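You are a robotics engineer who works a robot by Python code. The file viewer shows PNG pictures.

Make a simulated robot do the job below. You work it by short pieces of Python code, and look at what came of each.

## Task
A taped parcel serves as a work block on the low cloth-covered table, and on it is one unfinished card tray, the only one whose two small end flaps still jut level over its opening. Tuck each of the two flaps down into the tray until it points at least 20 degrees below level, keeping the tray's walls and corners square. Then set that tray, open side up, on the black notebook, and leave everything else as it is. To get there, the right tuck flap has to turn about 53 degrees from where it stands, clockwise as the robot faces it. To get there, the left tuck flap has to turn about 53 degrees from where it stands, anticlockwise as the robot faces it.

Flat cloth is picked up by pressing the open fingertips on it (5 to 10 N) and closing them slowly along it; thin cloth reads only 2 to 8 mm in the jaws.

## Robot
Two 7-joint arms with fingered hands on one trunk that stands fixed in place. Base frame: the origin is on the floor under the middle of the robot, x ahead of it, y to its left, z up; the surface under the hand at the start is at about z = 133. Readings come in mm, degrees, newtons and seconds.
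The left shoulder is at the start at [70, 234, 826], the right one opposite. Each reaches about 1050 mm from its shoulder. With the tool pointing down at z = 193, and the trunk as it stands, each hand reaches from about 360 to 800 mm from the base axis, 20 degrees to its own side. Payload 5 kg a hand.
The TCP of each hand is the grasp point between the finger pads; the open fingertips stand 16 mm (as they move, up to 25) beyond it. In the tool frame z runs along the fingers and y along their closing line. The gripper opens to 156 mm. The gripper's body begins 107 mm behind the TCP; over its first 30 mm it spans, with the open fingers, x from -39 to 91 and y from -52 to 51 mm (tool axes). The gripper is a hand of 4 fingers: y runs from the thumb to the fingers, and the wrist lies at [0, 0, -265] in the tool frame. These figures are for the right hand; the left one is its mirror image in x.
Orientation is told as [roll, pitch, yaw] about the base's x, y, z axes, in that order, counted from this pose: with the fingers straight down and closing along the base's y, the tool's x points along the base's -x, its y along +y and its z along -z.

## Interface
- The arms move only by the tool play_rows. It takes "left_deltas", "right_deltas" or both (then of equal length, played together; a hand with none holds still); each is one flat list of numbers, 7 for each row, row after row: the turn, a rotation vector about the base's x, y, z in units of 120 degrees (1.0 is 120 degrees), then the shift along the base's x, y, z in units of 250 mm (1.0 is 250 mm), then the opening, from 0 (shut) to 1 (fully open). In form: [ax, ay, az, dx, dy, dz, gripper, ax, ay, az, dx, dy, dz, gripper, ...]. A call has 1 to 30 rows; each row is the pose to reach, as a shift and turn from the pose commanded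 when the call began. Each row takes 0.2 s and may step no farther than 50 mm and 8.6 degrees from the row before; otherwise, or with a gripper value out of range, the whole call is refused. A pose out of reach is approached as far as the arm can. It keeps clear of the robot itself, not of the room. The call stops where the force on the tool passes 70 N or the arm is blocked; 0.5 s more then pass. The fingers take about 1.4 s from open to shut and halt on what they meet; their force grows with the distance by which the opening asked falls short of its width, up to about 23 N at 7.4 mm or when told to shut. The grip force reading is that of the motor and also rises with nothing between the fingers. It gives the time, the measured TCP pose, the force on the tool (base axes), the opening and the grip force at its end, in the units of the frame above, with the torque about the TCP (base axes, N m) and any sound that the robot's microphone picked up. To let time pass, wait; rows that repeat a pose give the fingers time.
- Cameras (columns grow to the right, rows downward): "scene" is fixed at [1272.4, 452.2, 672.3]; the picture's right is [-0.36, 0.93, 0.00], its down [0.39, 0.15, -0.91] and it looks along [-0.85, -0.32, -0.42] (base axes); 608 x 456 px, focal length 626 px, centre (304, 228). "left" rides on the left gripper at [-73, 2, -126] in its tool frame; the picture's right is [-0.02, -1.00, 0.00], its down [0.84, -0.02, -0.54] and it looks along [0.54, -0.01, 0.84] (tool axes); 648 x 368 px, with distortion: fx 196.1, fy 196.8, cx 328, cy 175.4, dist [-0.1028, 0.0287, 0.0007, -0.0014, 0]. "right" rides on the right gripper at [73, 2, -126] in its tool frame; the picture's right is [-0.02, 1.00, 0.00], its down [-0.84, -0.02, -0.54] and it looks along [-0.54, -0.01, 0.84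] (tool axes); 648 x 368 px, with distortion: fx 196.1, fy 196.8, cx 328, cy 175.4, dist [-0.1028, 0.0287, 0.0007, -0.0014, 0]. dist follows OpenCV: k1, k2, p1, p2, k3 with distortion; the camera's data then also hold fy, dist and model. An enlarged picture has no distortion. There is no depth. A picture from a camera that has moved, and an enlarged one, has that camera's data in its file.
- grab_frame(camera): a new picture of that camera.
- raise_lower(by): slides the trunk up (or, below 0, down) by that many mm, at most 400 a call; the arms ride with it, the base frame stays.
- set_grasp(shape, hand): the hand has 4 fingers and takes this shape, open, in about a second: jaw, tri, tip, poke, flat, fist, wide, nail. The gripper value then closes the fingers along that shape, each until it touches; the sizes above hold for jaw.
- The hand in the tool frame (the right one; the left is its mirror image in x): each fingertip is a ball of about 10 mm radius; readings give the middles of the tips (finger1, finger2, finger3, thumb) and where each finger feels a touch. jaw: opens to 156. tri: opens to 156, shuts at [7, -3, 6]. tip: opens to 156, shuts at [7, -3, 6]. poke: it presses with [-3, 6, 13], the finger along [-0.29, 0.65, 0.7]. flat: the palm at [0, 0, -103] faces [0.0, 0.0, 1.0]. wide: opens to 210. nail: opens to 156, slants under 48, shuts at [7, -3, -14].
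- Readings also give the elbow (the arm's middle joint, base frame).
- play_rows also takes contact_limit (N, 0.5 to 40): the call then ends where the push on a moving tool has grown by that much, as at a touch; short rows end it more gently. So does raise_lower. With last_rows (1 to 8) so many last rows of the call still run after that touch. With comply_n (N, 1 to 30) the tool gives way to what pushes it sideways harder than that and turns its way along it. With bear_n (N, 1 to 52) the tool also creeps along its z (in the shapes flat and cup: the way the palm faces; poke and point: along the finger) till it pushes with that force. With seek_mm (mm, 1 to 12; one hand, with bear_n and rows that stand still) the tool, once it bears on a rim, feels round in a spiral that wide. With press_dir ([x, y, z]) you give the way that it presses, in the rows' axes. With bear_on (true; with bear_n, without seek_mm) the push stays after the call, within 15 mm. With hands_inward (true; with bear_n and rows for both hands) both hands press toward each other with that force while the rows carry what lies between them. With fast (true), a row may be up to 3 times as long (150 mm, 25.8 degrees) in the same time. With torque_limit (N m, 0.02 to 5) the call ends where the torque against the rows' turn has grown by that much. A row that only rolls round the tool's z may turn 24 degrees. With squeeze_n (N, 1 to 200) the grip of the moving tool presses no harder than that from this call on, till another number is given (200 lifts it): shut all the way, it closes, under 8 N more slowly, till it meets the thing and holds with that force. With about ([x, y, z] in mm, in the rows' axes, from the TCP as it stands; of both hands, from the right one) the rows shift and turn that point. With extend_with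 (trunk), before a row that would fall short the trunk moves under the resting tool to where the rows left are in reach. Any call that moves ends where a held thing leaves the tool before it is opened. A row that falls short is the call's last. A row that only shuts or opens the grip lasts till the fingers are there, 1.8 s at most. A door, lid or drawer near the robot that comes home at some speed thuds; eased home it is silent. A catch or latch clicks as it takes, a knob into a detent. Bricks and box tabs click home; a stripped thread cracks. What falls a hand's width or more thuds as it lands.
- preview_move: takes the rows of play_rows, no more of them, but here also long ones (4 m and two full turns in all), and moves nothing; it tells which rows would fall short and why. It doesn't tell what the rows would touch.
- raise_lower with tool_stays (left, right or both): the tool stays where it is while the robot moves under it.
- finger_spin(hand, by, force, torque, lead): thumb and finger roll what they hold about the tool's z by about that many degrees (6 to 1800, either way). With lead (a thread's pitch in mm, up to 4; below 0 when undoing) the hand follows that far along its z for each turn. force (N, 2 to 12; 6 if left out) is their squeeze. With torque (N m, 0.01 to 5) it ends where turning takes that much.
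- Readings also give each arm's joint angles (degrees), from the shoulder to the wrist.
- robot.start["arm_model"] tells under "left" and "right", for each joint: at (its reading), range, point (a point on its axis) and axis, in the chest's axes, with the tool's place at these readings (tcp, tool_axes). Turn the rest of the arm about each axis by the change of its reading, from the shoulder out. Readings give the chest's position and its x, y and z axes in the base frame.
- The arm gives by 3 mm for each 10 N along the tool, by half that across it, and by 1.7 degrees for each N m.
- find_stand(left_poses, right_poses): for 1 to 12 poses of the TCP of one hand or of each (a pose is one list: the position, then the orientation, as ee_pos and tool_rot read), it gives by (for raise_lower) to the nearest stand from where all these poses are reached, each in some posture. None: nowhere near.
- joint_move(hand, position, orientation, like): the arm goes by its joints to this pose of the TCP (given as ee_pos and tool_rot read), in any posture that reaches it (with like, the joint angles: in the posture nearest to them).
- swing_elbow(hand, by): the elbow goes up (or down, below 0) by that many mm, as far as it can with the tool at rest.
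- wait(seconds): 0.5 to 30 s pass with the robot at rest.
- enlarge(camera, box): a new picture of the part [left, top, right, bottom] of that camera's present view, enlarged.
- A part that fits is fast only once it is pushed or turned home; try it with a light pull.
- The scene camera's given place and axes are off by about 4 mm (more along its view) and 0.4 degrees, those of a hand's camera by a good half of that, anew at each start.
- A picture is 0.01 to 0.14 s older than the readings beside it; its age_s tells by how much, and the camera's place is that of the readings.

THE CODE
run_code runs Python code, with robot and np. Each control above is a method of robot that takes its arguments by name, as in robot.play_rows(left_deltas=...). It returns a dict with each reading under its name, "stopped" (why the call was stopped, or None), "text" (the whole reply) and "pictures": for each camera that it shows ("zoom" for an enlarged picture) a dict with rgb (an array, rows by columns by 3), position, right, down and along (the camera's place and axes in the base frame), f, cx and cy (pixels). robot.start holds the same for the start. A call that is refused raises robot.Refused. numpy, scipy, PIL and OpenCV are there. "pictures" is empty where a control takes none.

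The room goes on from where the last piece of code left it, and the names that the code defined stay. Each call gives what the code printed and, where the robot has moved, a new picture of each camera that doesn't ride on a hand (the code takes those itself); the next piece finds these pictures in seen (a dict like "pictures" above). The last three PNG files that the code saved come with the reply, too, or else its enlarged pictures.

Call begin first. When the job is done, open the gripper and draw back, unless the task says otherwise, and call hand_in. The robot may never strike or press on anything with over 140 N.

Request:
begin()

```text
The code runs in /workdir/runs/start0.
clock: 0.0
left_ee_pos: [379.6, 376.6, 456.0]
left_tool_rot: [-0.1, 0.0, 0.0]
left_ft_force: [-0.3, -0.2, -0.4]
left_torque: [0.01, -0.02, -0.01]
left_grip_width: 155.7
left_gripper_force: 0.0
left_shape: jaw
left_fingertips: [[-22.0, 88.3, 6.0], [21.5, 88.0, 5.7], [21.6, -87.9, 6.5], [-21.8, -87.6, 5.7]]
left_joint angles: [-25.9, 39.0, 15.1, 143.7, 46.1, -113.6, 115.0]
left_elbow: [-18.3, 461.5, 572.0]
right_ee_pos: [680.6, 14.6, 542.1]
right_tool_rot: [0.1, 0.0, 0.0]
right_ft_force: [0.0, -0.1, -0.8]
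right_torque: [-0.01, -0.01, 0.01]
right_grip_width: 156.1
right_gripper_force: 0.0
right_shape: jaw
right_fingertips: [[22.3, 87.0, 6.3], [-22.2, 86.5, 5.4], [-21.6, -86.4, 6.2], [22.0, -88.0, 5.5]]
right_joint angles: [67.9, 15.4, -65.2, 84.5, 66.2, -105.2, -28.8]
right_elbow: [395.4, -298.8, 708.0]
trunk travel left (down, up): [-212.0, 728.0]
chest position: [0.4, -0.2, 826.7]
chest axes: [[1.0, 0.0, -0.0001], [0.0, 1.0, -0.0001], [0.0001, 0.0001, 1.0]]
at 0 s; pictures: scene
```

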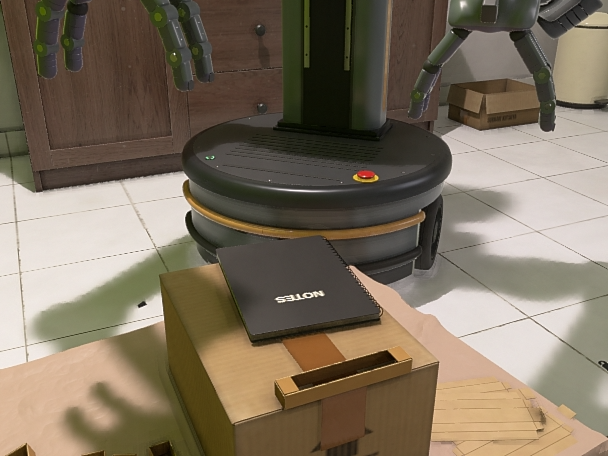

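```python
from PIL import Image
import cv2
def save(p,name,scale=1):
    im=Image.fromarray(p['rgb'].astype(np.uint8))
    if scale!=1: im=im.resize((int(im.width*scale),int(im.height*scale)),Image.LANCZOS)
    im.save(name)
print(robot.start.keys())
print(robot.start['arm_model'])
L=robot.grab_frame(camera='left'); R=robot.grab_frame(camera='right')
save(L['pictures']['left'],'l.png',2); save(R['pictures']['right'],'r.png',2)
Z=robot.enlarge(camera='scene',box=[260,320,430,430]); save(Z['pictures']['zoom'],'z.png')
print(Z['text']); print({k:v for k,v in Z['pictures']['zoom'].items() if k!='rgb'}, Z['pictures']['zoom']['rgb'].shape)
print({k:v for k,v in R['pictures']['right'].items() if k!='rgb'})
```

```text
dict_keys(['stopped', 'text', 'clock', 'left_ee_pos', 'left_tool_rot', 'left_ft_force', 'left_torque', 'left_grip_width', 'left_gripper_force', 'left_shape', 'left_fingertips', 'left_joint angles', 'left_elbow', 'right_ee_pos', 'right_tool_rot', 'right_ft_force', 'right_torque', 'right_grip_width', 'right_gripper_force', 'right_shape', 'right_fingertips', 'right_joint angles', 'right_elbow', 'trunk travel left (down, up)', 'chest position', 'chest axes', 'pictures', 'arm_model'])
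{'left': {'at': [-25.94, 39.03, 15.08, 143.71, 46.14, -113.6, 115.04], 'range': [[-66.0, 170.0], [-23.0, 147.0], [-147.0, 147.0], [2.0, 144.0], [-164.0, 164.0], [-115.0, 115.0], [-172.0, 172.0]], 'point': [[69.9, 156.9, 0.1], [69.9, 233.5, 0.1], [34.1, 299.9, -73.5], [-18.6, 461.4, -254.4], [111.9, 426.6, -221.1], [379.2, 376.5, -106.0], [379.2, 376.5, -161.0]], 'axis': [[0.0, -1.0, -0.0001], [0.8993, 0.0001, -0.4372], [0.3397, -0.6298, 0.6985], [-0.0319, -0.75, -0.6607], [-0.8302, 0.388, -0.4003], [-0.4234, -0.9059, 0.0], [0.0, 0.0, 1.0]], 'slides': [False, False, False, False, False, False, False], 'tcp': [379.2, 376.5, -370.6], 'tool_axes': [[-1.0, 0.0001, 0.0], [0.0001, 1.0, 0.0], [0.0, 0.0, -1.0]]}, 'right': {'at': [67.92, 15.42, -65.16, 84.49, 66.2, -105.22, -28.84], 'range': [[-66.0, 170.0], [-23.0, 147.0], [-147.0, 147.0], [2.0, 144.0], [-164.0, 164.0], [-115.0, 115.0], [-172.0, 172.0]], 'point': [[69.9, -157.1, 0.1], [69.9, -233.7, 0.1], [164.1, -261.7, -38.1], [396.3, -298.4, -117.5], [487.3, -195.6, -94.8], [680.5, 14.6, -19.3], [680.5, 14.6, -74.3]], 'axis': [[0.0, -1.0, -0.0001], [-0.3759, 0.0001, -0.9267], [0.8933, -0.2659, -0.3624], [0.2376, -0.4051, 0.8829], [0.4655, 0.8452, 0.2625], [0.876, -0.4824, 0.0], [0.0, 0.0, -1.0]], 'slides': [False, False, False, False, False, False, False], 'tcp': [680.5, 14.6, -283.9], 'tool_axes': [[-1.0, 0.0, 0.0], [0.0, 1.0, 0.0], [0.0, 0.0, -1.0]]}}
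3.58 times; it has an f, cx and cy of its own
{'position': array([1272.4,  452.2,  672.3]), 'right': array([-0.3567,  0.9342,  0.    ]), 'down': array([ 0.3943,  0.1506, -0.9065]), 'along': array([-0.8469, -0.3234, -0.4221]), 'f': 2240.4, 'cx': 157.4, 'cy': -297.7, 'age_s': 0.034} (456, 608, 3)
{'position': array([607.7,  16.8, 667.1]), 'right': array([2.400e-02, 9.997e-01, 5.000e-04]), 'down': array([ 0.8378, -0.0204,  0.5455]), 'along': array([ 0.5453, -0.0126, -0.8381]), 'f': 196.1, 'cx': 328.0, 'cy': 175.4, 'fy': 196.8, 'dist': array([-0.1028,  0.0287,  0.0007, -0.0014,  0.    ]), 'model': 'radial', 'age_s': 0.042}
at 0 s; pictures: l.png, r.png, z.png
```

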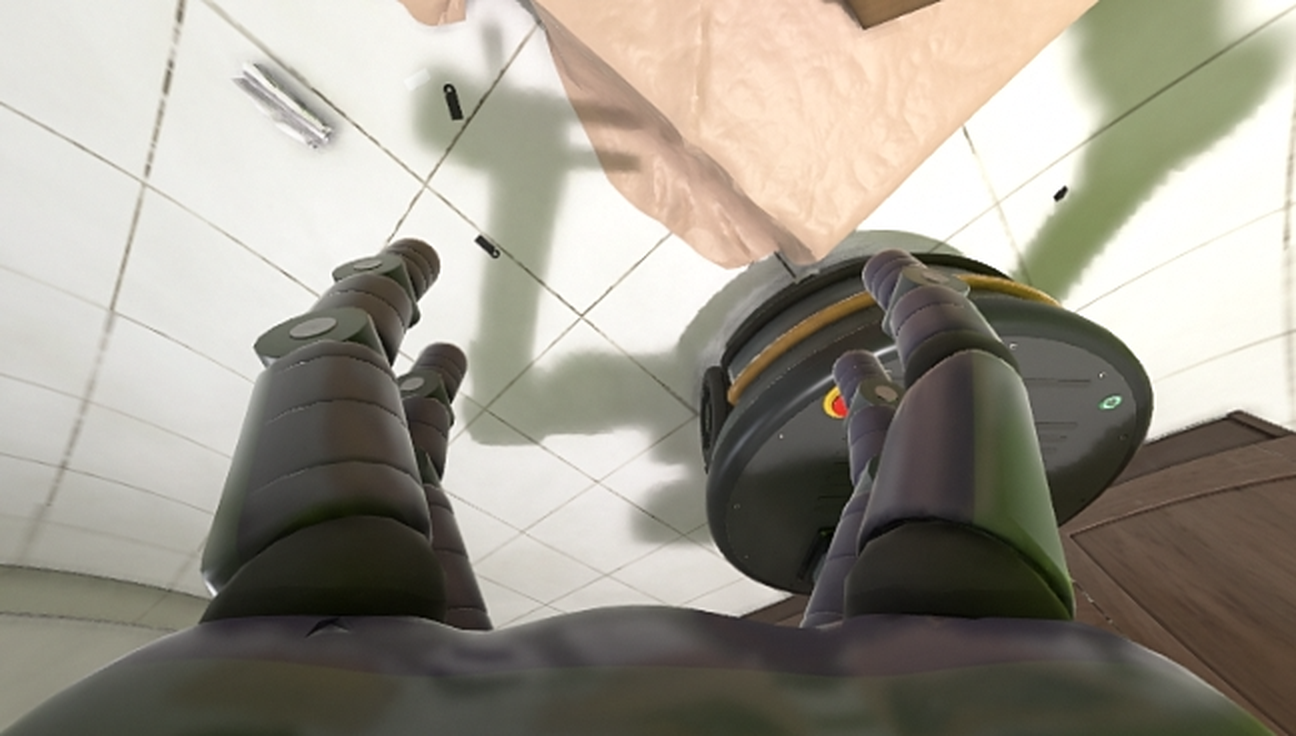

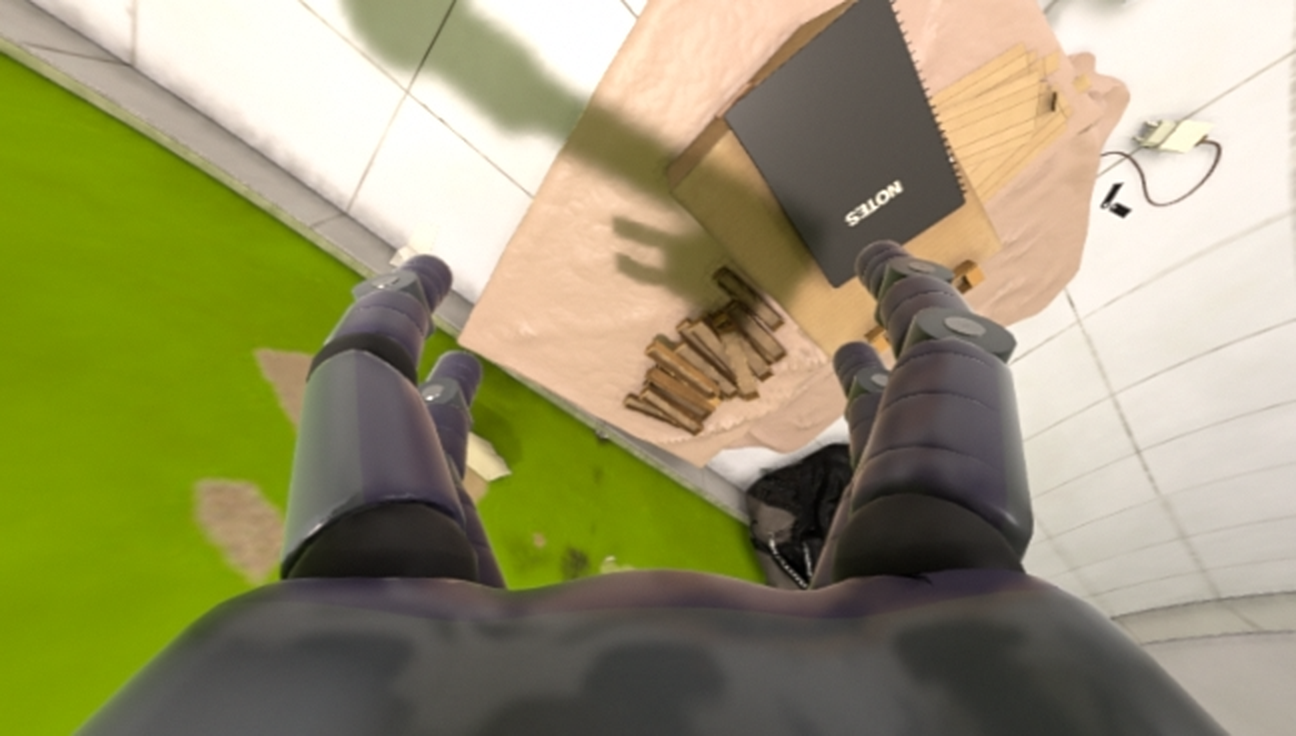

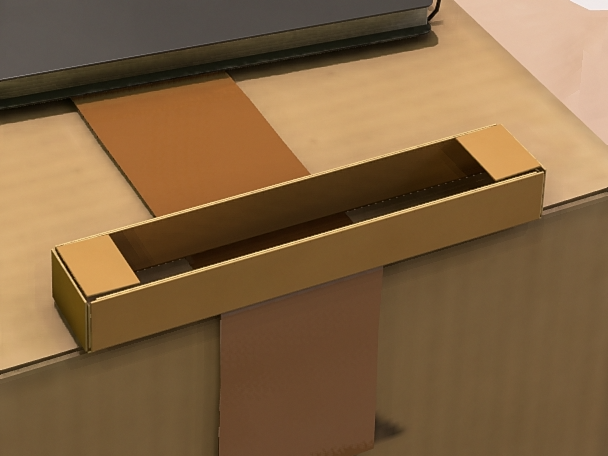

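```python
def ray(p,u,v):
    if 'dist' in p and p.get('dist') is not None and np.any(p['dist']):
        K=np.array([[p['f'],0,p['cx']],[0,p.get('fy',p['f']),p['cy']],[0,0,1]])
        xy=cv2.undistortPointsIter(np.array([[[u,v]]],float),K,np.array(p['dist']),None,None,(3,100,1e-9))[0,0]
    else: xy=((u-p['cx'])/p['f'],(v-p['cy'])/p['f'])
    d=np.array(p['along'])+xy[0]*np.array(p['right'])+xy[1]*np.array(p['down'])
    return np.array(p['position'],float),d/np.linalg.norm(d)
def onz(p,u,v,z):
    o,d=ray(p,u,v); return o+d*(z-o[2])/d[2]
def proj(p,X):
    X=np.array(X,float)-p['position']; c=np.array([X@p['right'],X@p['down'],X@p['along']])
    x,y=c[0]/c[2],c[1]/c[2]
    if 'dist' in p and p.get('dist') is not None:
        k1,k2,p1,p2,k3=p['dist']; r2=x*x+y*y; s=1+k1*r2+k2*r2*r2+k3*r2**3
        x,y=x*s+2*p1*x*y+p2*(r2+2*x*x), y*s+p1*(r2+2*y*y)+2*p2*x*y
    return np.array([p['cx']+p['f']*x,p['cy']+p.get('fy',p['f'])*y])
def tri(rays):
    A=np.zeros((3,3));b=np.zeros(3)
    for o,d in rays:
        M=np.eye(3)-np.outer(d,d);A+=M;b+=M@o
    X=np.linalg.solve(A,b)
    return X,[float(np.linalg.norm(np.cross(X-o,d))) for o,d in rays]
S0=robot.start['pictures']['scene']; Z0=Z['pictures']['zoom']; R0=R['pictures']['right']
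Za=robot.enlarge(camera='scene',box=[262,360,342,420])['pictures']['zoom']; save(Za,'za.png',2)
Zb=robot.enlarge(camera='scene',box=[350,330,430,390])['pictures']['zoom']; save(Zb,'zb.png',2)
Zc=robot.enlarge(camera='right',box=[320,0,560,200])['pictures']['zoom']; save(Zc,'zc.png',2)
print(tri([ray(S0,250,338),ray(R0,835/2,287/2)]))
print(tri([ray(S0,381,313),ray(R0,964/2,202/2)]))
print(tri([ray(S0,160,274),ray(R0,672/2,190/2)]))
print(tri([ray(S0,438,362),ray(R0,1001/2,247/2)]))
```

```text
(array([778.2566838 , 203.38570217, 288.22325281]), [0.8434300217602837, 0.8434300217602747])
(array([686.76776278, 319.00628388, 289.49724865]), [1.9044844303967439, 1.9044844303966257])
(array([680.30906723,  29.54698261, 279.48678249]), [1.1545147576738304, 1.1545147576738375])
(array([736.05368723, 392.02376917, 276.41354732]), [2.3273575973689415, 2.327357597369089])
at 0 s; pictures: za.png, zb.png, zc.png
```

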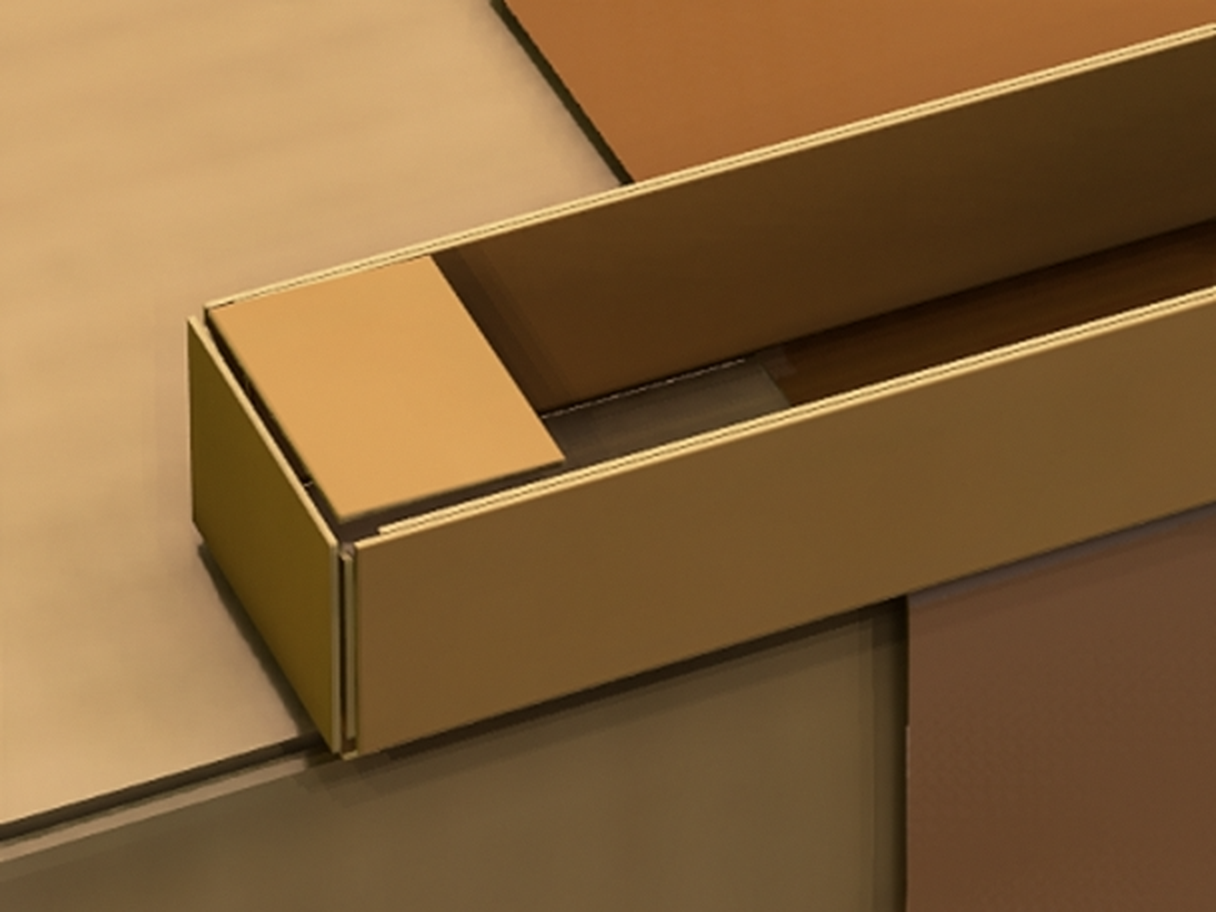

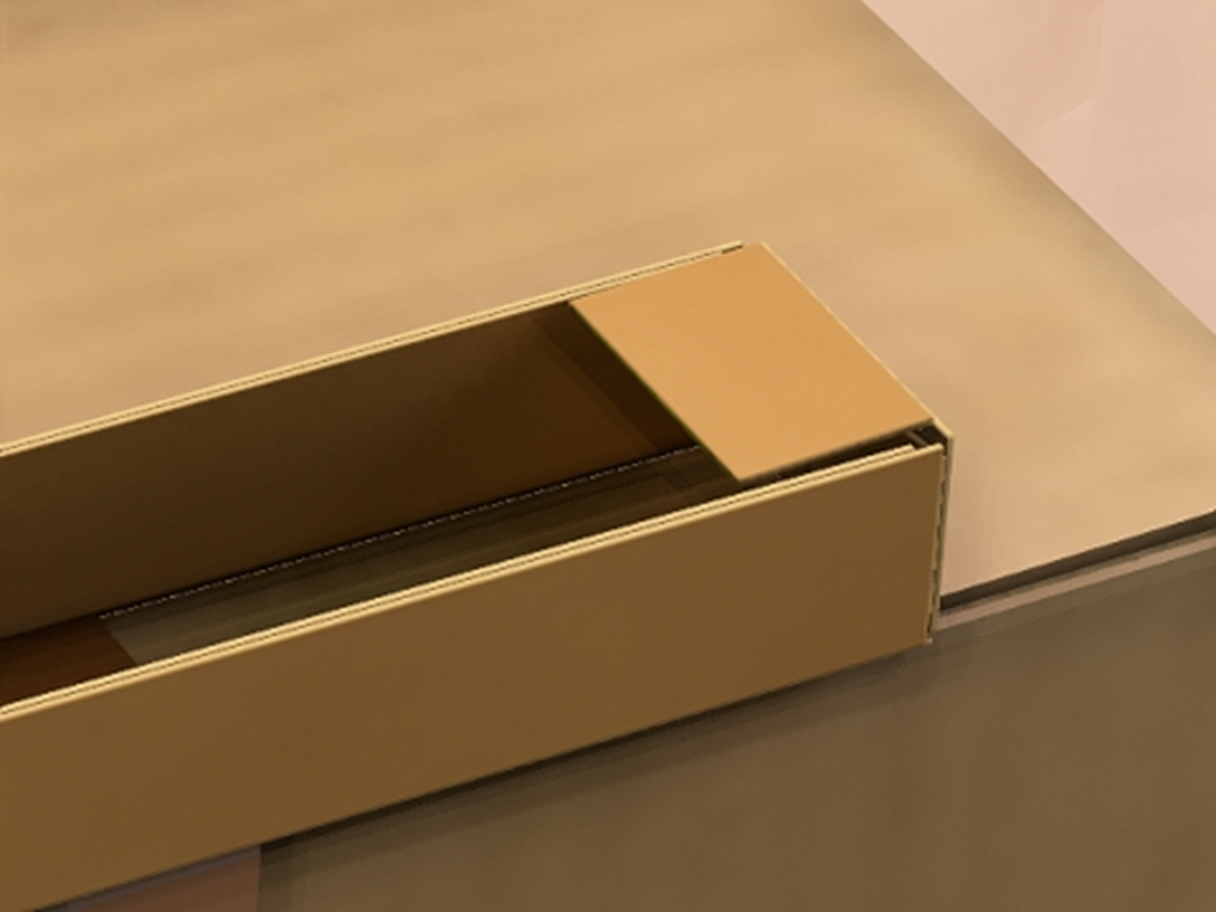

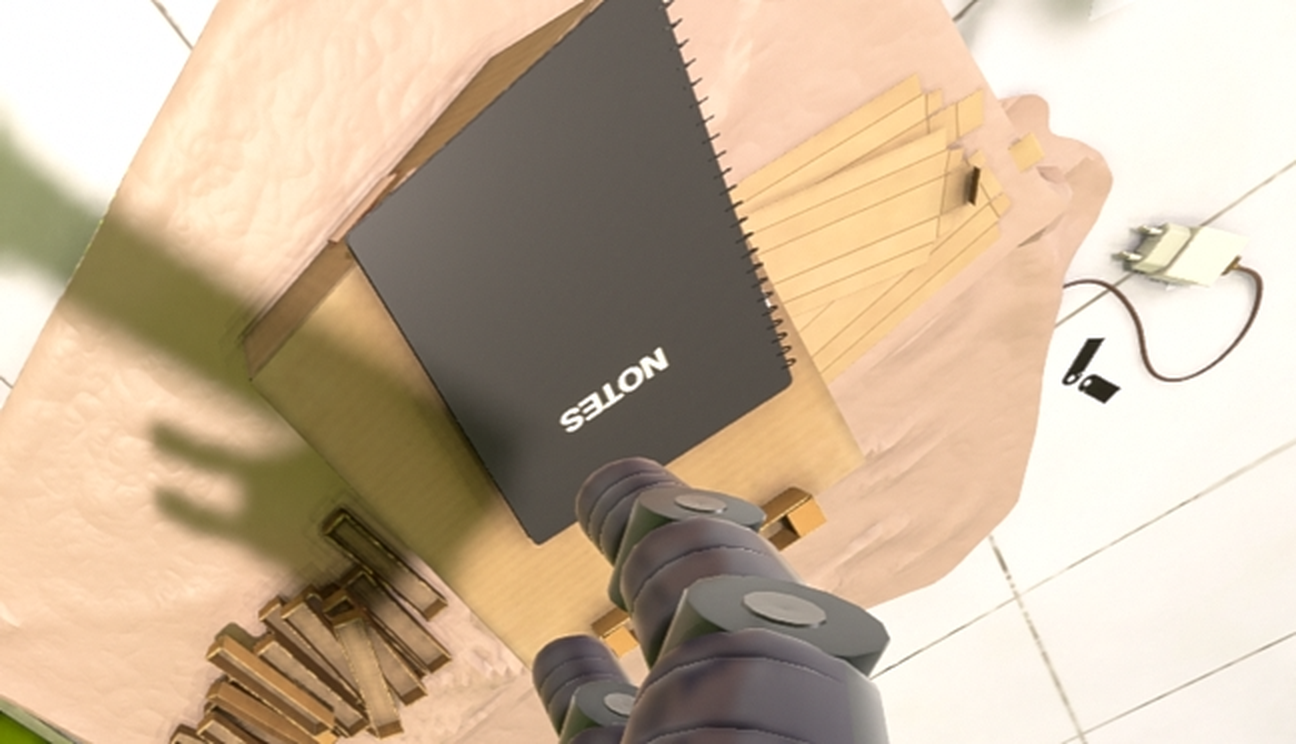

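```python
np.set_printoptions(precision=1,suppress=True)
zb=278
def vert(p,ub,vb,ut,vt,z):
    B=onz(p,ub,vb,z); o,d=ray(p,ut,vt)
    t=((B[:2]-o[:2])@d[:2])/(d[:2]@d[:2]); return B,o+t*d
print(vert(Za,340/2,755/2,336/2,543/2,zb))
print(vert(Za,195/2,522/2,190/2,317/2,zb))
print(vert(Zb,934/2,640/2,950/2,437/2,zb))
zt=298
for n,p,u,v in [('A near',Za,336,543),('A far',Za,190,317),('B near',Zb,952,435),('B far',Zb,762,243),
   ('fA',Za,210,310),('fA',Za,430,256),('fA',Za,565,459),('fA',Za,342,519),('fB',Zb,570,301),('fB',Zb,760,244),('fB',Zb,932,418),('fB',Zb,738,480)]:
    print(n,onz(p,u/2,v/2,zt))
print(tri([ray(Zb,952/2,435/2),ray(Zc,826/2,517/2)]))
print(tri([ray(Zb,762/2,243/2),ray(Zc,809/2,494/2)]))
print('parcel',[onz(S0,u,v,278) for u,v in [(160,274),(233,425),(438,362)]])
print('nb',[onz(S0,u,v,289) for u,v in [(217,249),(250,338),(381,313),(322,236)]])
```

```text
(array([857.2, 274.3, 278. ]), array([857.2, 274.3, 294.2]))
(array([840.8, 257.7, 278. ]), array([840.8, 257.7, 293.9]))
(array([761.3, 371.8, 278. ]), array([761.4, 371.7, 294.3]))
A near [861.4 276.1 298. ]
A far [845.4 259.8 298. ]
B near [766.2 372.6 298. ]
B far [750.  356.4 298. ]
fA [844.3 260.7 298. ]
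fA [834.7 271.3 298. ]
fA [849.5 286.  298. ]
fA [859.3 275.6 298. ]
fB [760.8 346.1 298. ]
fB [750.2 356.3 298. ]
fB [764.8 371.  298. ]
fB [775.7 360.8 298. ]
(array([763. , 370.5, 293.9]), [2.017929949532203, 2.0179299495321694])
(array([748.1, 354. , 294.6]), [2.5139071728329494, 2.5139071728328775])
parcel [array([678.6,  26.9, 278. ]), array([891.9, 239.3, 278. ]), array([735.5, 393.7, 278. ])]
nb [array([608.2,  72.6, 289. ]), array([779.9, 203.3, 289. ]), array([683.7, 319.9, 289. ]), array([519.3, 191.8, 289. ])]
at 0 s; pictures: none, as the robot has not moved
```

```python
from scipy.spatial.transform import Rotation as Rot
B0=np.diag([-1.,1,-1])
def Rm(rpy): return Rot.from_euler('xyz',rpy,degrees=True).as_matrix()@B0
def rpy(Rt): return Rot.from_matrix(Rt@B0).as_euler('xyz',degrees=True)
st=dict(robot.start)
grip={'left':1.0,'right':1.0}
def upd(r):
    for k,v in r.items():
        if k not in('pictures',): st[k]=v
    return r
def pose(h): return np.array(st[h+'_ee_pos'],float),Rm(st[h+'_tool_rot'])
def rows_to(h,pos=None,R=None,g=None,step=35,astep=7,n=None,hold=0):
    p0,R0_=pose(h)
    dp=np.zeros(3) if pos is None else np.array(pos,float)-p0
    rv=np.zeros(3) if R is None else Rot.from_matrix(R@R0_.T).as_rotvec(degrees=True)
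    g0=grip[h]; g=g0 if g is None else g
    if n is None: n=int(max(1,np.ceil(np.linalg.norm(dp)/step),np.ceil(np.linalg.norm(rv)/astep)))
    rows=[]
    for i in list(range(1,n+1))+[n]*hold:
        t=i/n; rows+=list(rv*t/120)+list(dp*t/250)+[g0+(g-g0)*t]
    return [float(x) for x in rows]
def brief(h):
    print(h,'pos',st[h+'_ee_pos'],'rot',st[h+'_tool_rot'],'F',st[h+'_ft_force'],'T',st[h+'_torque'],'w',st[h+'_grip_width'],'gf',st[h+'_gripper_force'],'stopped',st.get('stopped'))
def go(h,pos=None,R=None,g=None,step=35,astep=7,n=None,hold=0,quiet=False,**kw):
    rows=rows_to(h,pos,R,g,step,astep,n,hold)
    r=upd(robot.play_rows(**{h+'_deltas':rows},**kw))
    if g is not None: grip[h]=g
    if not quiet: brief(h)
    return r
def rel(h,d,g=None,n=None,step=35,hold=0,quiet=False,**kw):
    return go(h,pose(h)[0]+np.array(d,float),None,g,step=step,n=n,hold=hold,quiet=quiet,**kw)
def prev(h,pos=None,R=None,**kw):
    print(robot.preview_move(**{h+'_deltas':rows_to(h,pos,R,**kw)})['text'])
for yaw in (-45,45):
  for z in (300,380):
    print(yaw,z,robot.find_stand(left_poses=[[850,266,z,0,0,yaw],[750,364,z,0,0,yaw]])['text'])
prev('left',[760,320,430],Rm([0,0,-45]))
prev('left',[760,320,430],Rm([0,0,45]))
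```

```text
-45 300 by: None
-45 380 by: None
45 300 by: None
45 380 by: None
every row is in reach
left fingertips at the last pose, as now bent (base frame): [[837.0, 367.0, 423.0], [806.0, 398.0, 423.0], [682.0, 273.0, 423.0], [713.0, 242.0, 423.0]]
every row is in reach
left fingertips at the last pose, as now bent (base frame): [[713.0, 398.0, 423.0], [682.0, 367.0, 423.0], [806.0, 242.0, 423.0], [837.0, 273.0, 423.0]]
at 0 s; pictures: scene
```

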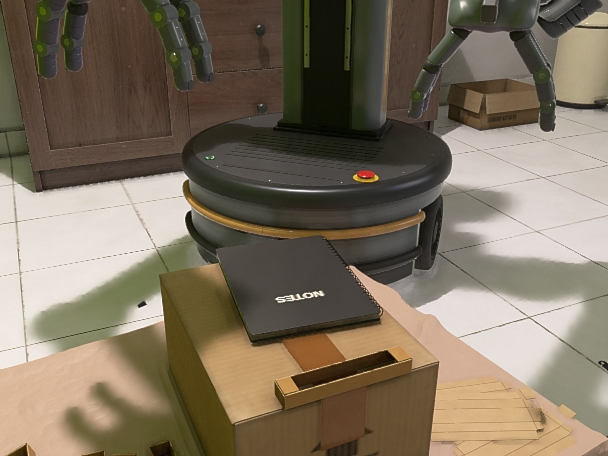

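```python
def fs(h,p,R):
    return robot.find_stand(**{h+'_poses':[[float(x) for x in list(p)+list(rpy(R))]]}).get('by')
for p in ([805,315,290],[840,275,300],[762,355,300],[820,255,300],[785,295,290]):
    print(p,[ (yaw,fs('left',p,Rm([0,0,yaw]))) for yaw in (-135,-45,45,135)])
def tilt(R,axis_deg,ang):
    a=np.radians(axis_deg); return Rot.from_rotvec(np.radians(ang)*np.array([np.cos(a),np.sin(a),0])).as_matrix()@R
for p in ([805,315,290],[840,275,300]):
  for ang in (-10,-20,-30):
    print(p,ang,[ (yaw,fs('left',p,tilt(Rm([0,0,yaw]),90,ang))) for yaw in (-135,-45,45,135)])
for p in ([805,315,290],[840,275,300],[785,295,290]):
  for ang in (-30,-45,-60):
    print('R',p,ang,[ (yaw,fs('right',p,tilt(Rm([0,0,yaw]),125,ang))) for yaw in (-135,-45,45,135)])
```

```text
[805, 315, 290] [(-135, -200.0), (-45, -200.0), (45, -200.0), (135, -200.0)]
[840, 275, 300] [(-135, None), (-45, None), (45, None), (135, None)]
[762, 355, 300] [(-135, -200.0), (-45, -200.0), (45, -200.0), (135, -200.0)]
[820, 255, 300] [(-135, None), (-45, None), (45, None), (135, None)]
[785, 295, 290] [(-135, -200.0), (-45, -200.0), (45, -200.0), (135, -200.0)]
[805, 315, 290] -10 [(-135, -200.0), (-45, -200.0), (45, -200.0), (135, -200.0)]
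[805, 315, 290] -20 [(-135, -200.0), (-45, -200.0), (45, -200.0), (135, -200.0)]
[805, 315, 290] -30 [(-135, -200.0), (-45, -200.0), (45, -200.0), (135, -200.0)]
[840, 275, 300] -10 [(-135, -200.0), (-45, -200.0), (45, -200.0), (135, -200.0)]
[840, 275, 300] -20 [(-135, -200.0), (-45, -200.0), (45, -200.0), (135, -200.0)]
[840, 275, 300] -30 [(-135, -200.0), (-45, -200.0), (45, -200.0), (135, -200.0)]
R [805, 315, 290] -30 [(-135, None), (-45, None), (45, None), (135, None)]
R [805, 315, 290] -45 [(-135, -200.0), (-45, -200.0), (45, -200.0), (135, -200.0)]
R [805, 315, 290] -60 [(-135, -200.0), (-45, -200.0), (45, -200.0), (135, -200.0)]
R [840, 275, 300] -30 [(-135, None), (-45, None), (45, None), (135, None)]
R [840, 275, 300] -45 [(-135, None), (-45, None), (45, None), (135, None)]
R [840, 275, 300] -60 [(-135, -200.0), (-45, -200.0), (45, -200.0), (135, -200.0)]
R [785, 295, 290] -30 [(-135, None), (-45, None), (45, None), (135, None)]
R [785, 295, 290] -45 [(-135, -200.0), (-45, -200.0), (45, -200.0), (135, -200.0)]
R [785, 295, 290] -60 [(-135, -200.0), (-45, -200.0), (45, -200.0), (135, -200.0)]
at 0 s; pictures: scene
```

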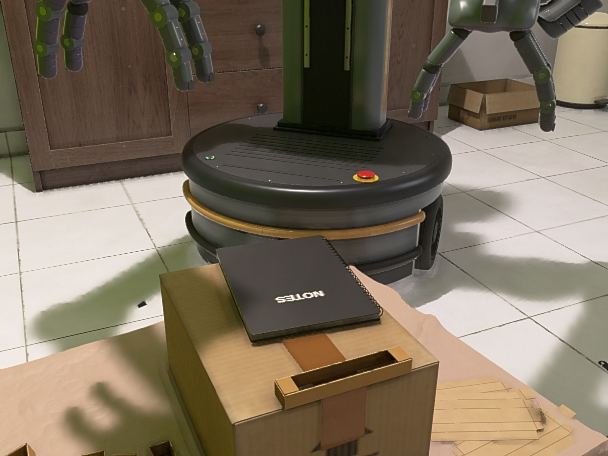

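```python
prev('right',[600,-200,600],Rm([0,-20,0]))
go('right',[600,-200,600],Rm([0,-20,0]))
go('left',[560,370,480],Rm([0,0,-15]))
go('left',[740,320,450],Rm([0,0,-45]))
r=upd(robot.raise_lower(by=-200,tool_stays='left')); print(r['text'])
L=robot.grab_frame(camera='left')['pictures']['left']; save(L,'l.png',2)
```

```text
every row is in reach
right fingertips at the last pose, as now bent (base frame): [[581.0, -113.0, 587.0], [623.0, -113.0, 602.0], [623.0, -287.0, 602.0], [581.0, -287.0, 587.0]]
right pos [599.5, -201.5, 600.5] rot [-0.2, -20.3, 0.3] F [0.5, 0.8, -0.6] T [0.01, 0.0, -0.01] w 156.1 gf 0.1 stopped None
left pos [559.7, 368.7, 480.8] rot [0.2, 0.2, -15.1] F [0.1, -0.5, 0.3] T [0.03, -0.01, -0.02] w 155.7 gf 0.0 stopped None
left pos [738.9, 321.2, 449.7] rot [0.2, -0.2, -44.7] F [0.4, 0.2, 0.4] T [0.01, -0.03, -0.01] w 155.7 gf 0.0 stopped None
clock: 9.1
left_ee_pos: [738.8, 321.1, 449.5]
left_tool_rot: [0.2, -0.3, -44.7]
left_ft_force: [-0.2, 0.8, 0.1]
left_torque: [-0.01, -0.03, 0.01]
left_grip_width: 155.7
left_gripper_force: 0.0
left_shape: jaw
left_fingertips: [[-22.0, 88.3, 6.0], [21.5, 88.0, 5.7], [21.6, -87.9, 6.5], [-21.8, -87.6, 5.7]]
left_joint angles: [69.6, 37.2, -46.4, 78.7, 65.8, -115.1, 75.0]
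left_elbow: [357.1, 427.0, 545.5]
right_ee_pos: [600.0, -201.3, 402.7]
right_tool_rot: [-0.2, -20.1, 0.2]
right_ft_force: [-0.2, 0.8, -0.1]
right_torque: [0.01, 0.03, -0.02]
right_grip_width: 156.1
right_gripper_force: 0.0
right_shape: jaw
right_fingertips: [[22.3, 87.0, 6.3], [-22.2, 86.5, 5.4], [-21.6, -86.4, 6.2], [22.0, -88.0, 5.5]]
right_joint angles: [59.0, 61.3, -57.7, 130.7, 63.7, -93.6, -28.4]
right_elbow: [245.5, -530.0, 542.5]
trunk travel left (down, up): [-12.0, 928.0]
chest position: [0.7, 1.1, 625.4]
chest axes: [[1.0, 0.0, -0.0003], [0.0, 1.0, 0.0], [0.0003, 0.0, 1.0]]
at 9 s; pictures: scene, l.png
```

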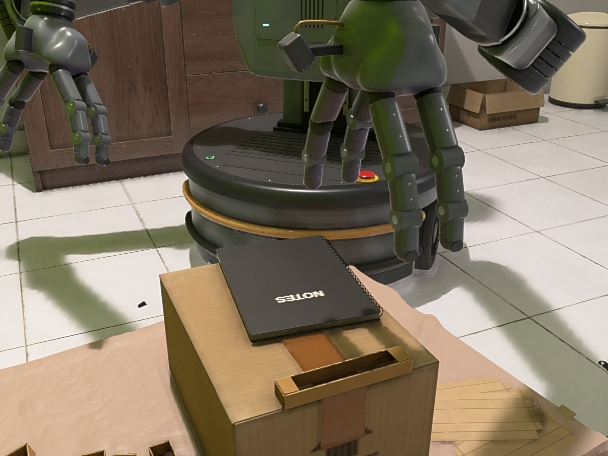

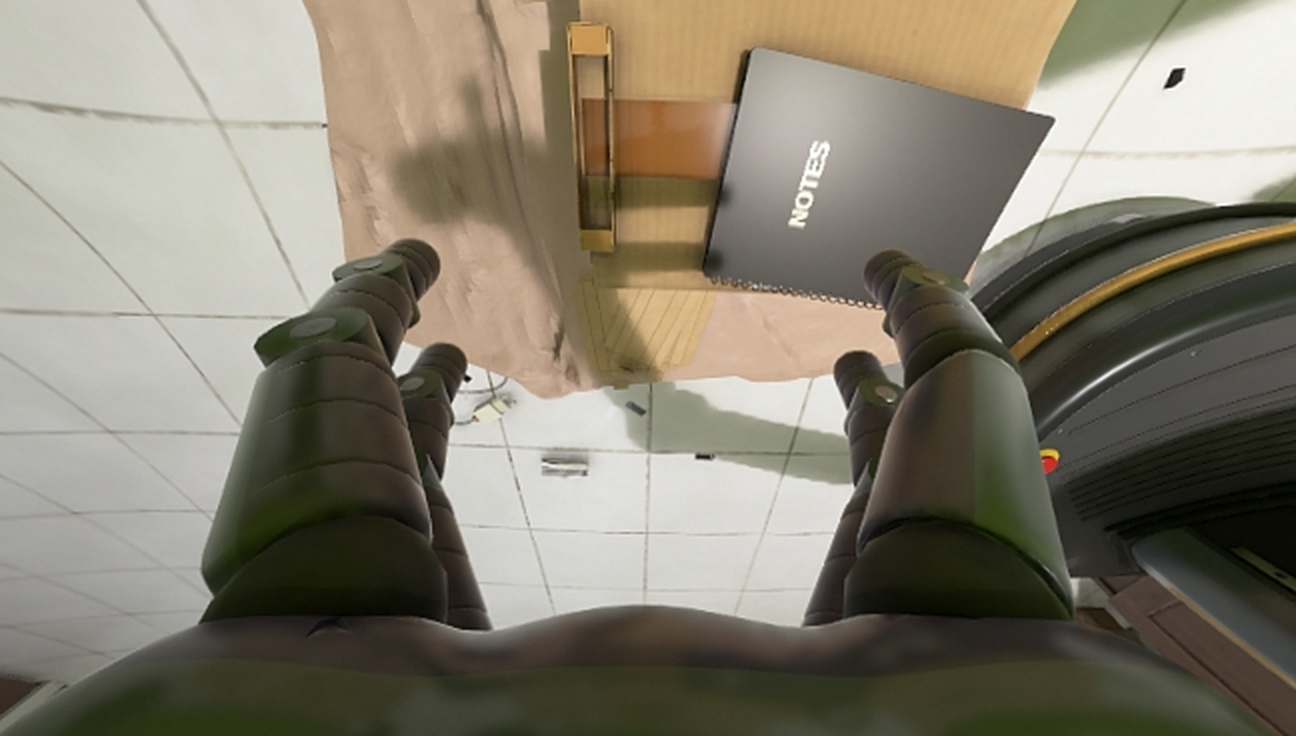

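```python
def zoom(cam,box,name=None,scale=2):
    p=robot.enlarge(camera=cam,box=[int(round(b)) for b in box])['pictures']['zoom']
    if name: save(p,name,scale)
    return p
def zoomat(cam,X,w,name=None,scale=2):
    p=robot.grab_frame(camera=cam)['pictures'][cam]
    u,v=proj(p,X); H,W=p['rgb'].shape[:2]; h=w*H/W
    u=np.clip(u,w/2,W-w/2); v=np.clip(v,h/2,H-h/2)
    return zoom(cam,[u-w/2,v-h/2,u+w/2,v+h/2],name,scale)
L1=zoom('left',[190,0,420,135],'a.png')
L2=zoom('left',[245,0,353,61],'b.png')
Sx=zoom('scene',[360,150,500,270],'c.png')
```

```text
at 9 s; pictures: a.png, b.png, c.png
```

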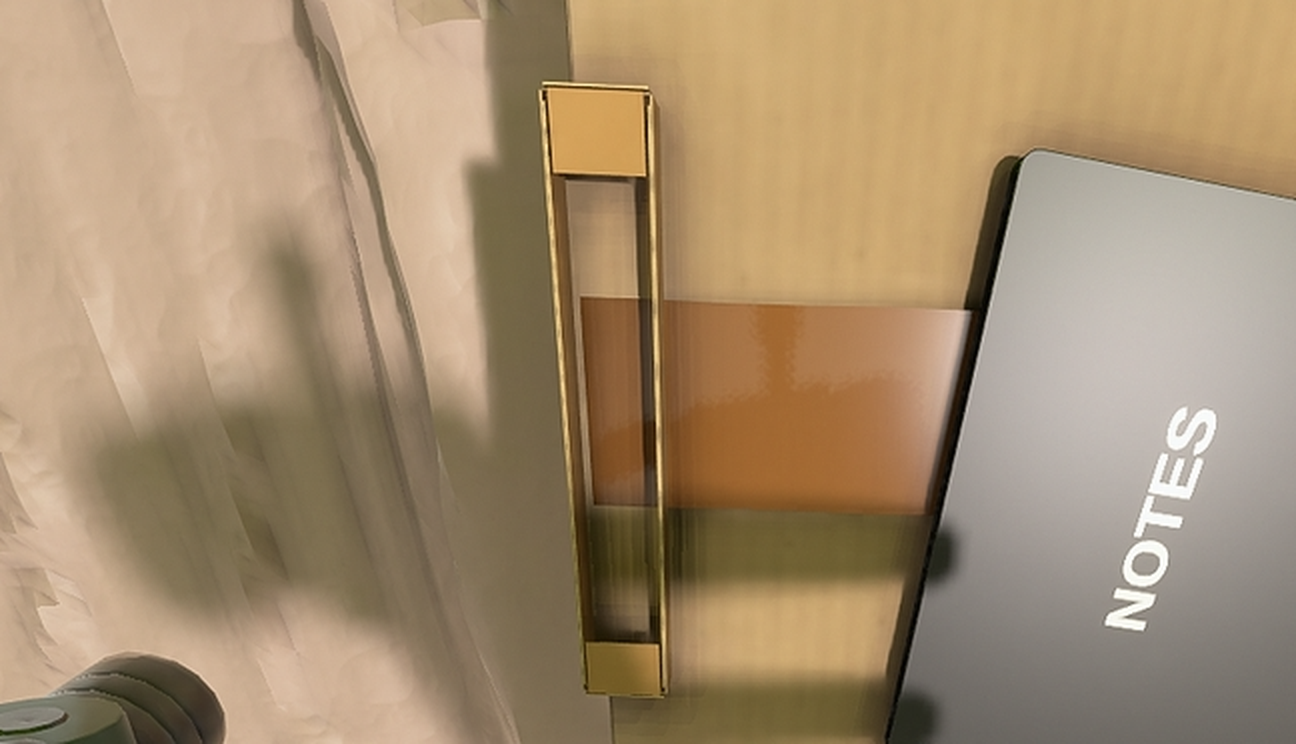

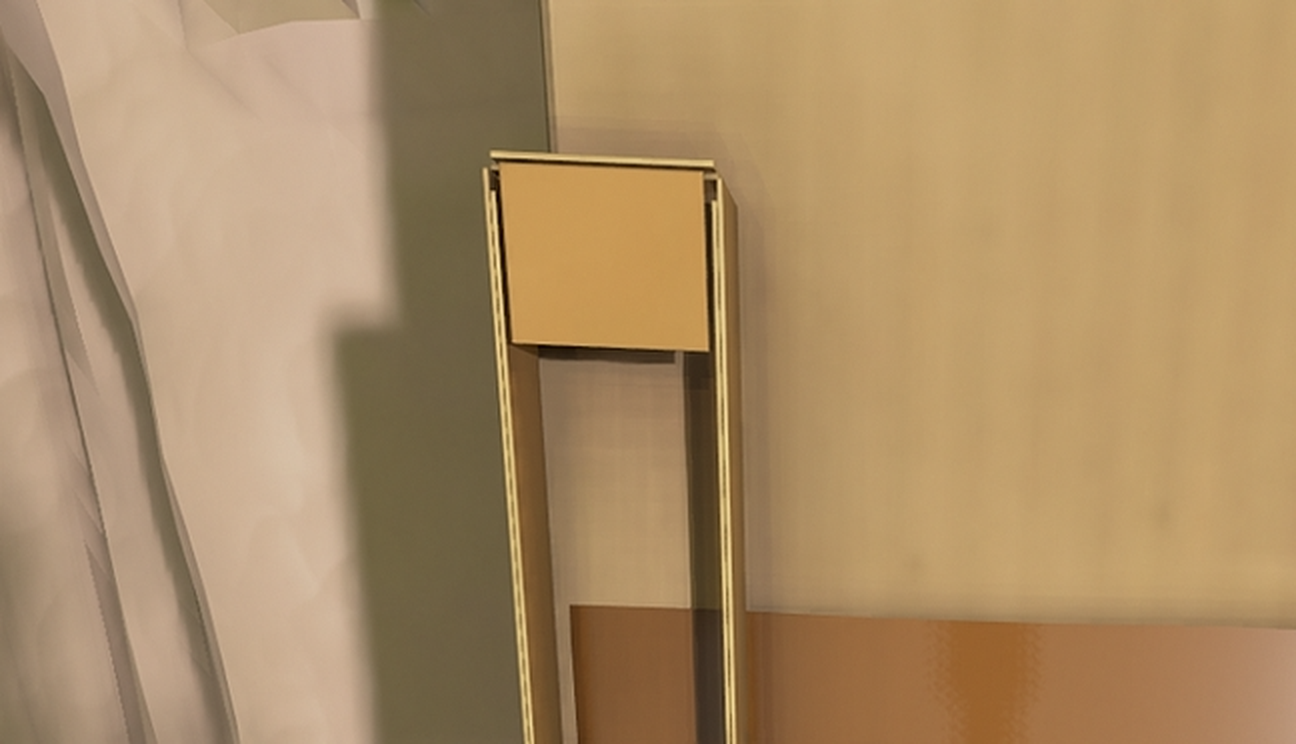

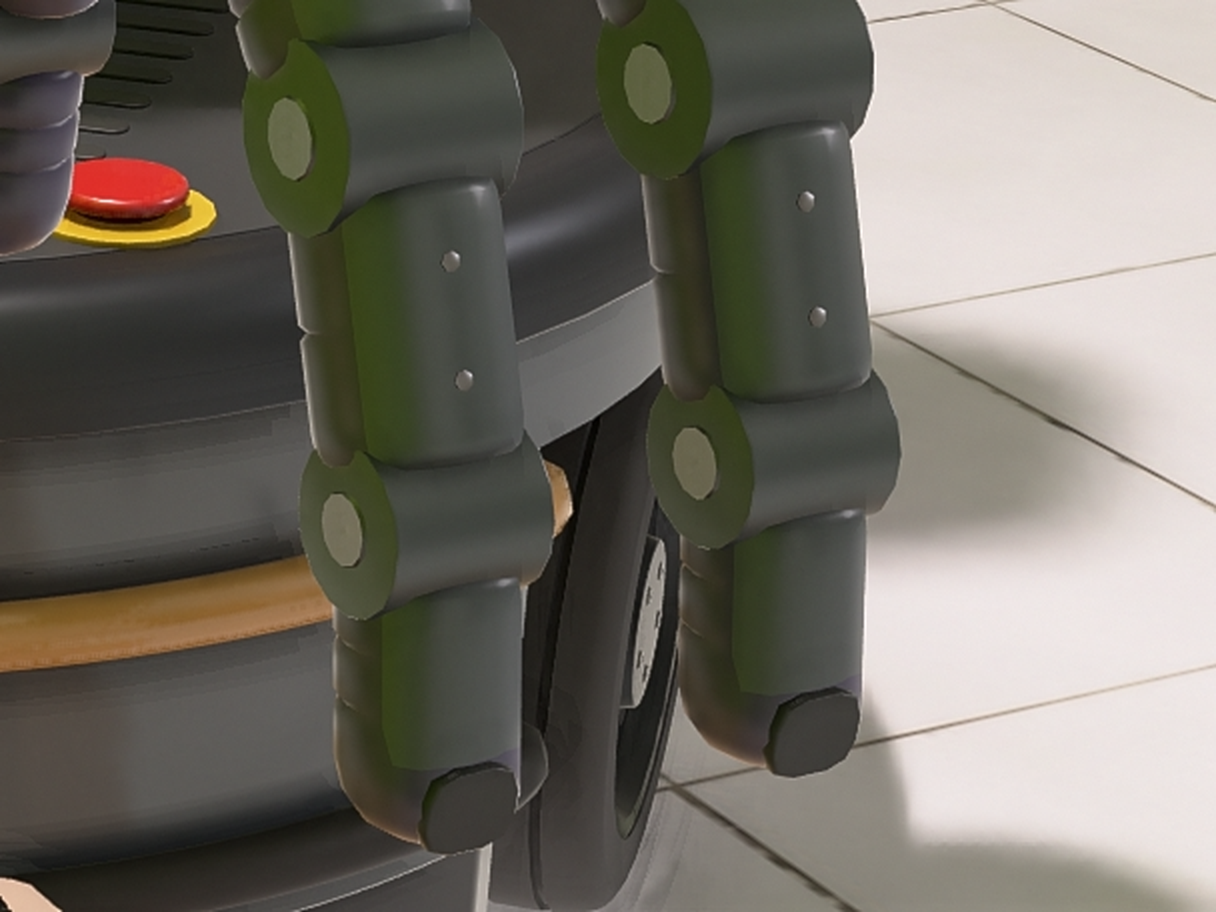

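```python
for n,a,b in [('fA hinge out',(L2,500,164),(Za,342,519)),('fA hinge in',(L2,703,171),(Za,210,310)),('fA tip in',(L2,709,351),(Za,430,256)),('fA tip out',(L2,512,343),(Za,565,459)),
  ('fB tip out',(L1,585,641),(Zb,738,480)),('fB tip in',(L1,659,644),(Zb,570,301)),('fB hinge out',(L1,588,690),(Zb,932,418)),('fB hinge in',(L1,660,694),(Zb,760,244))]:
    print(n,tri([ray(a[0],a[1]/2,a[2]/2),ray(b[0],b[1]/2,b[2]/2)]),onz(a[0],a[1]/2,a[2]/2,294))
d=lambda p,a,b,z=294: np.linalg.norm(onz(p,a[0]/2,a[1]/2,z)-onz(p,b[0]/2,b[1]/2,z))
print('outer',d(L2,(501,450),(731,458)),'inner',d(L2,(513,450),(717,458)),'flap',d(L2,(512,343),(709,351)),d(L2,(500,164),(512,343)))
r=upd(robot.set_grasp(shape='poke',hand='left')); print(r['text'])
L=robot.grab_frame(camera='left')['pictures']['left']; save(L,'l.png',2)
Sx=zoom('scene',[280,60,500,280],'c.png')
```

```text
fA hinge out (array([858.8, 275.4, 297.6]), [0.030013359480104952, 0.03001335948011846]) [859.7 275.5 294. ]
fA hinge in (array([844. , 260.5, 297.7]), [0.05618291850040118, 0.05618291850037479]) [844.7 260.3 294. ]
fA tip in (array([833.7, 270.8, 297.1]), [0.04435764475842335, 0.04435764475854478]) [834.1 270.8 294. ]
fA tip out (array([848.7, 285.7, 297.2]), [0.040208882054210256, 0.04020888205425465]) [849.3 286.  294. ]
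fB tip out (array([774.3, 360.6, 297. ]), [0.07070070300045134, 0.07070070300056835]) [774.1 361.7 294. ]
fB tip in (array([759.2, 345.8, 296.8]), [0.05015945343722503, 0.05015945343730997]) [758.8 346.6 294. ]
fB hinge out (array([764.3, 370.8, 297.5]), [0.10689553703354794, 0.10689553703342863]) [764. 372. 294.]
fB hinge in (array([749. , 356.2, 297.2]), [0.05373483527758379, 0.053734835277755494]) [748.5 357.2 294. ]
outer 25.61962016750846 inner 22.71811603982054 flap 21.447353135404768 14.778116622452226
clock: 10.7
left_ee_pos: [738.8, 321.2, 449.4]
left_tool_rot: [0.2, -0.3, -44.6]
left_ft_force: [0.1, -0.2, -0.2]
left_torque: [0.01, 0.05, 0.04]
left_grip_width: 0.0
left_gripper_force: 0.1
left_shape: poke
left_fingertips: [[-21.8, 11.4, -37.3], [21.7, 10.5, -36.8], [21.9, -10.5, -37.0], [-1.6, 4.2, 6.3]]
left_joint angles: [69.6, 37.2, -46.4, 78.7, 65.7, -115.1, 75.0]
left_elbow: [357.1, 427.0, 545.5]
right_ee_pos: [600.0, -201.4, 402.4]
right_tool_rot: [-0.2, -20.1, 0.2]
right_ft_force: [0.4, 0.1, 1.1]
right_torque: [-0.05, -0.01, -0.01]
right_grip_width: 156.1
right_gripper_force: 0.0
right_shape: jaw
right_fingertips: [[22.3, 87.0, 6.3], [-22.2, 86.5, 5.4], [-21.6, -86.4, 6.2], [22.0, -88.0, 5.5]]
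right_joint angles: [59.0, 61.3, -57.7, 130.7, 63.7, -93.6, -28.4]
right_elbow: [242.9, -528.8, 539.5]
trunk travel left (down, up): [-12.0, 928.0]
chest position: [0.6, 1.1, 625.4]
chest axes: [[1.0, 0.0, -0.0002], [0.0, 1.0, 0.0], [0.0002, 0.0, 1.0]]
at 11 s; pictures: scene, l.png, c.png
```

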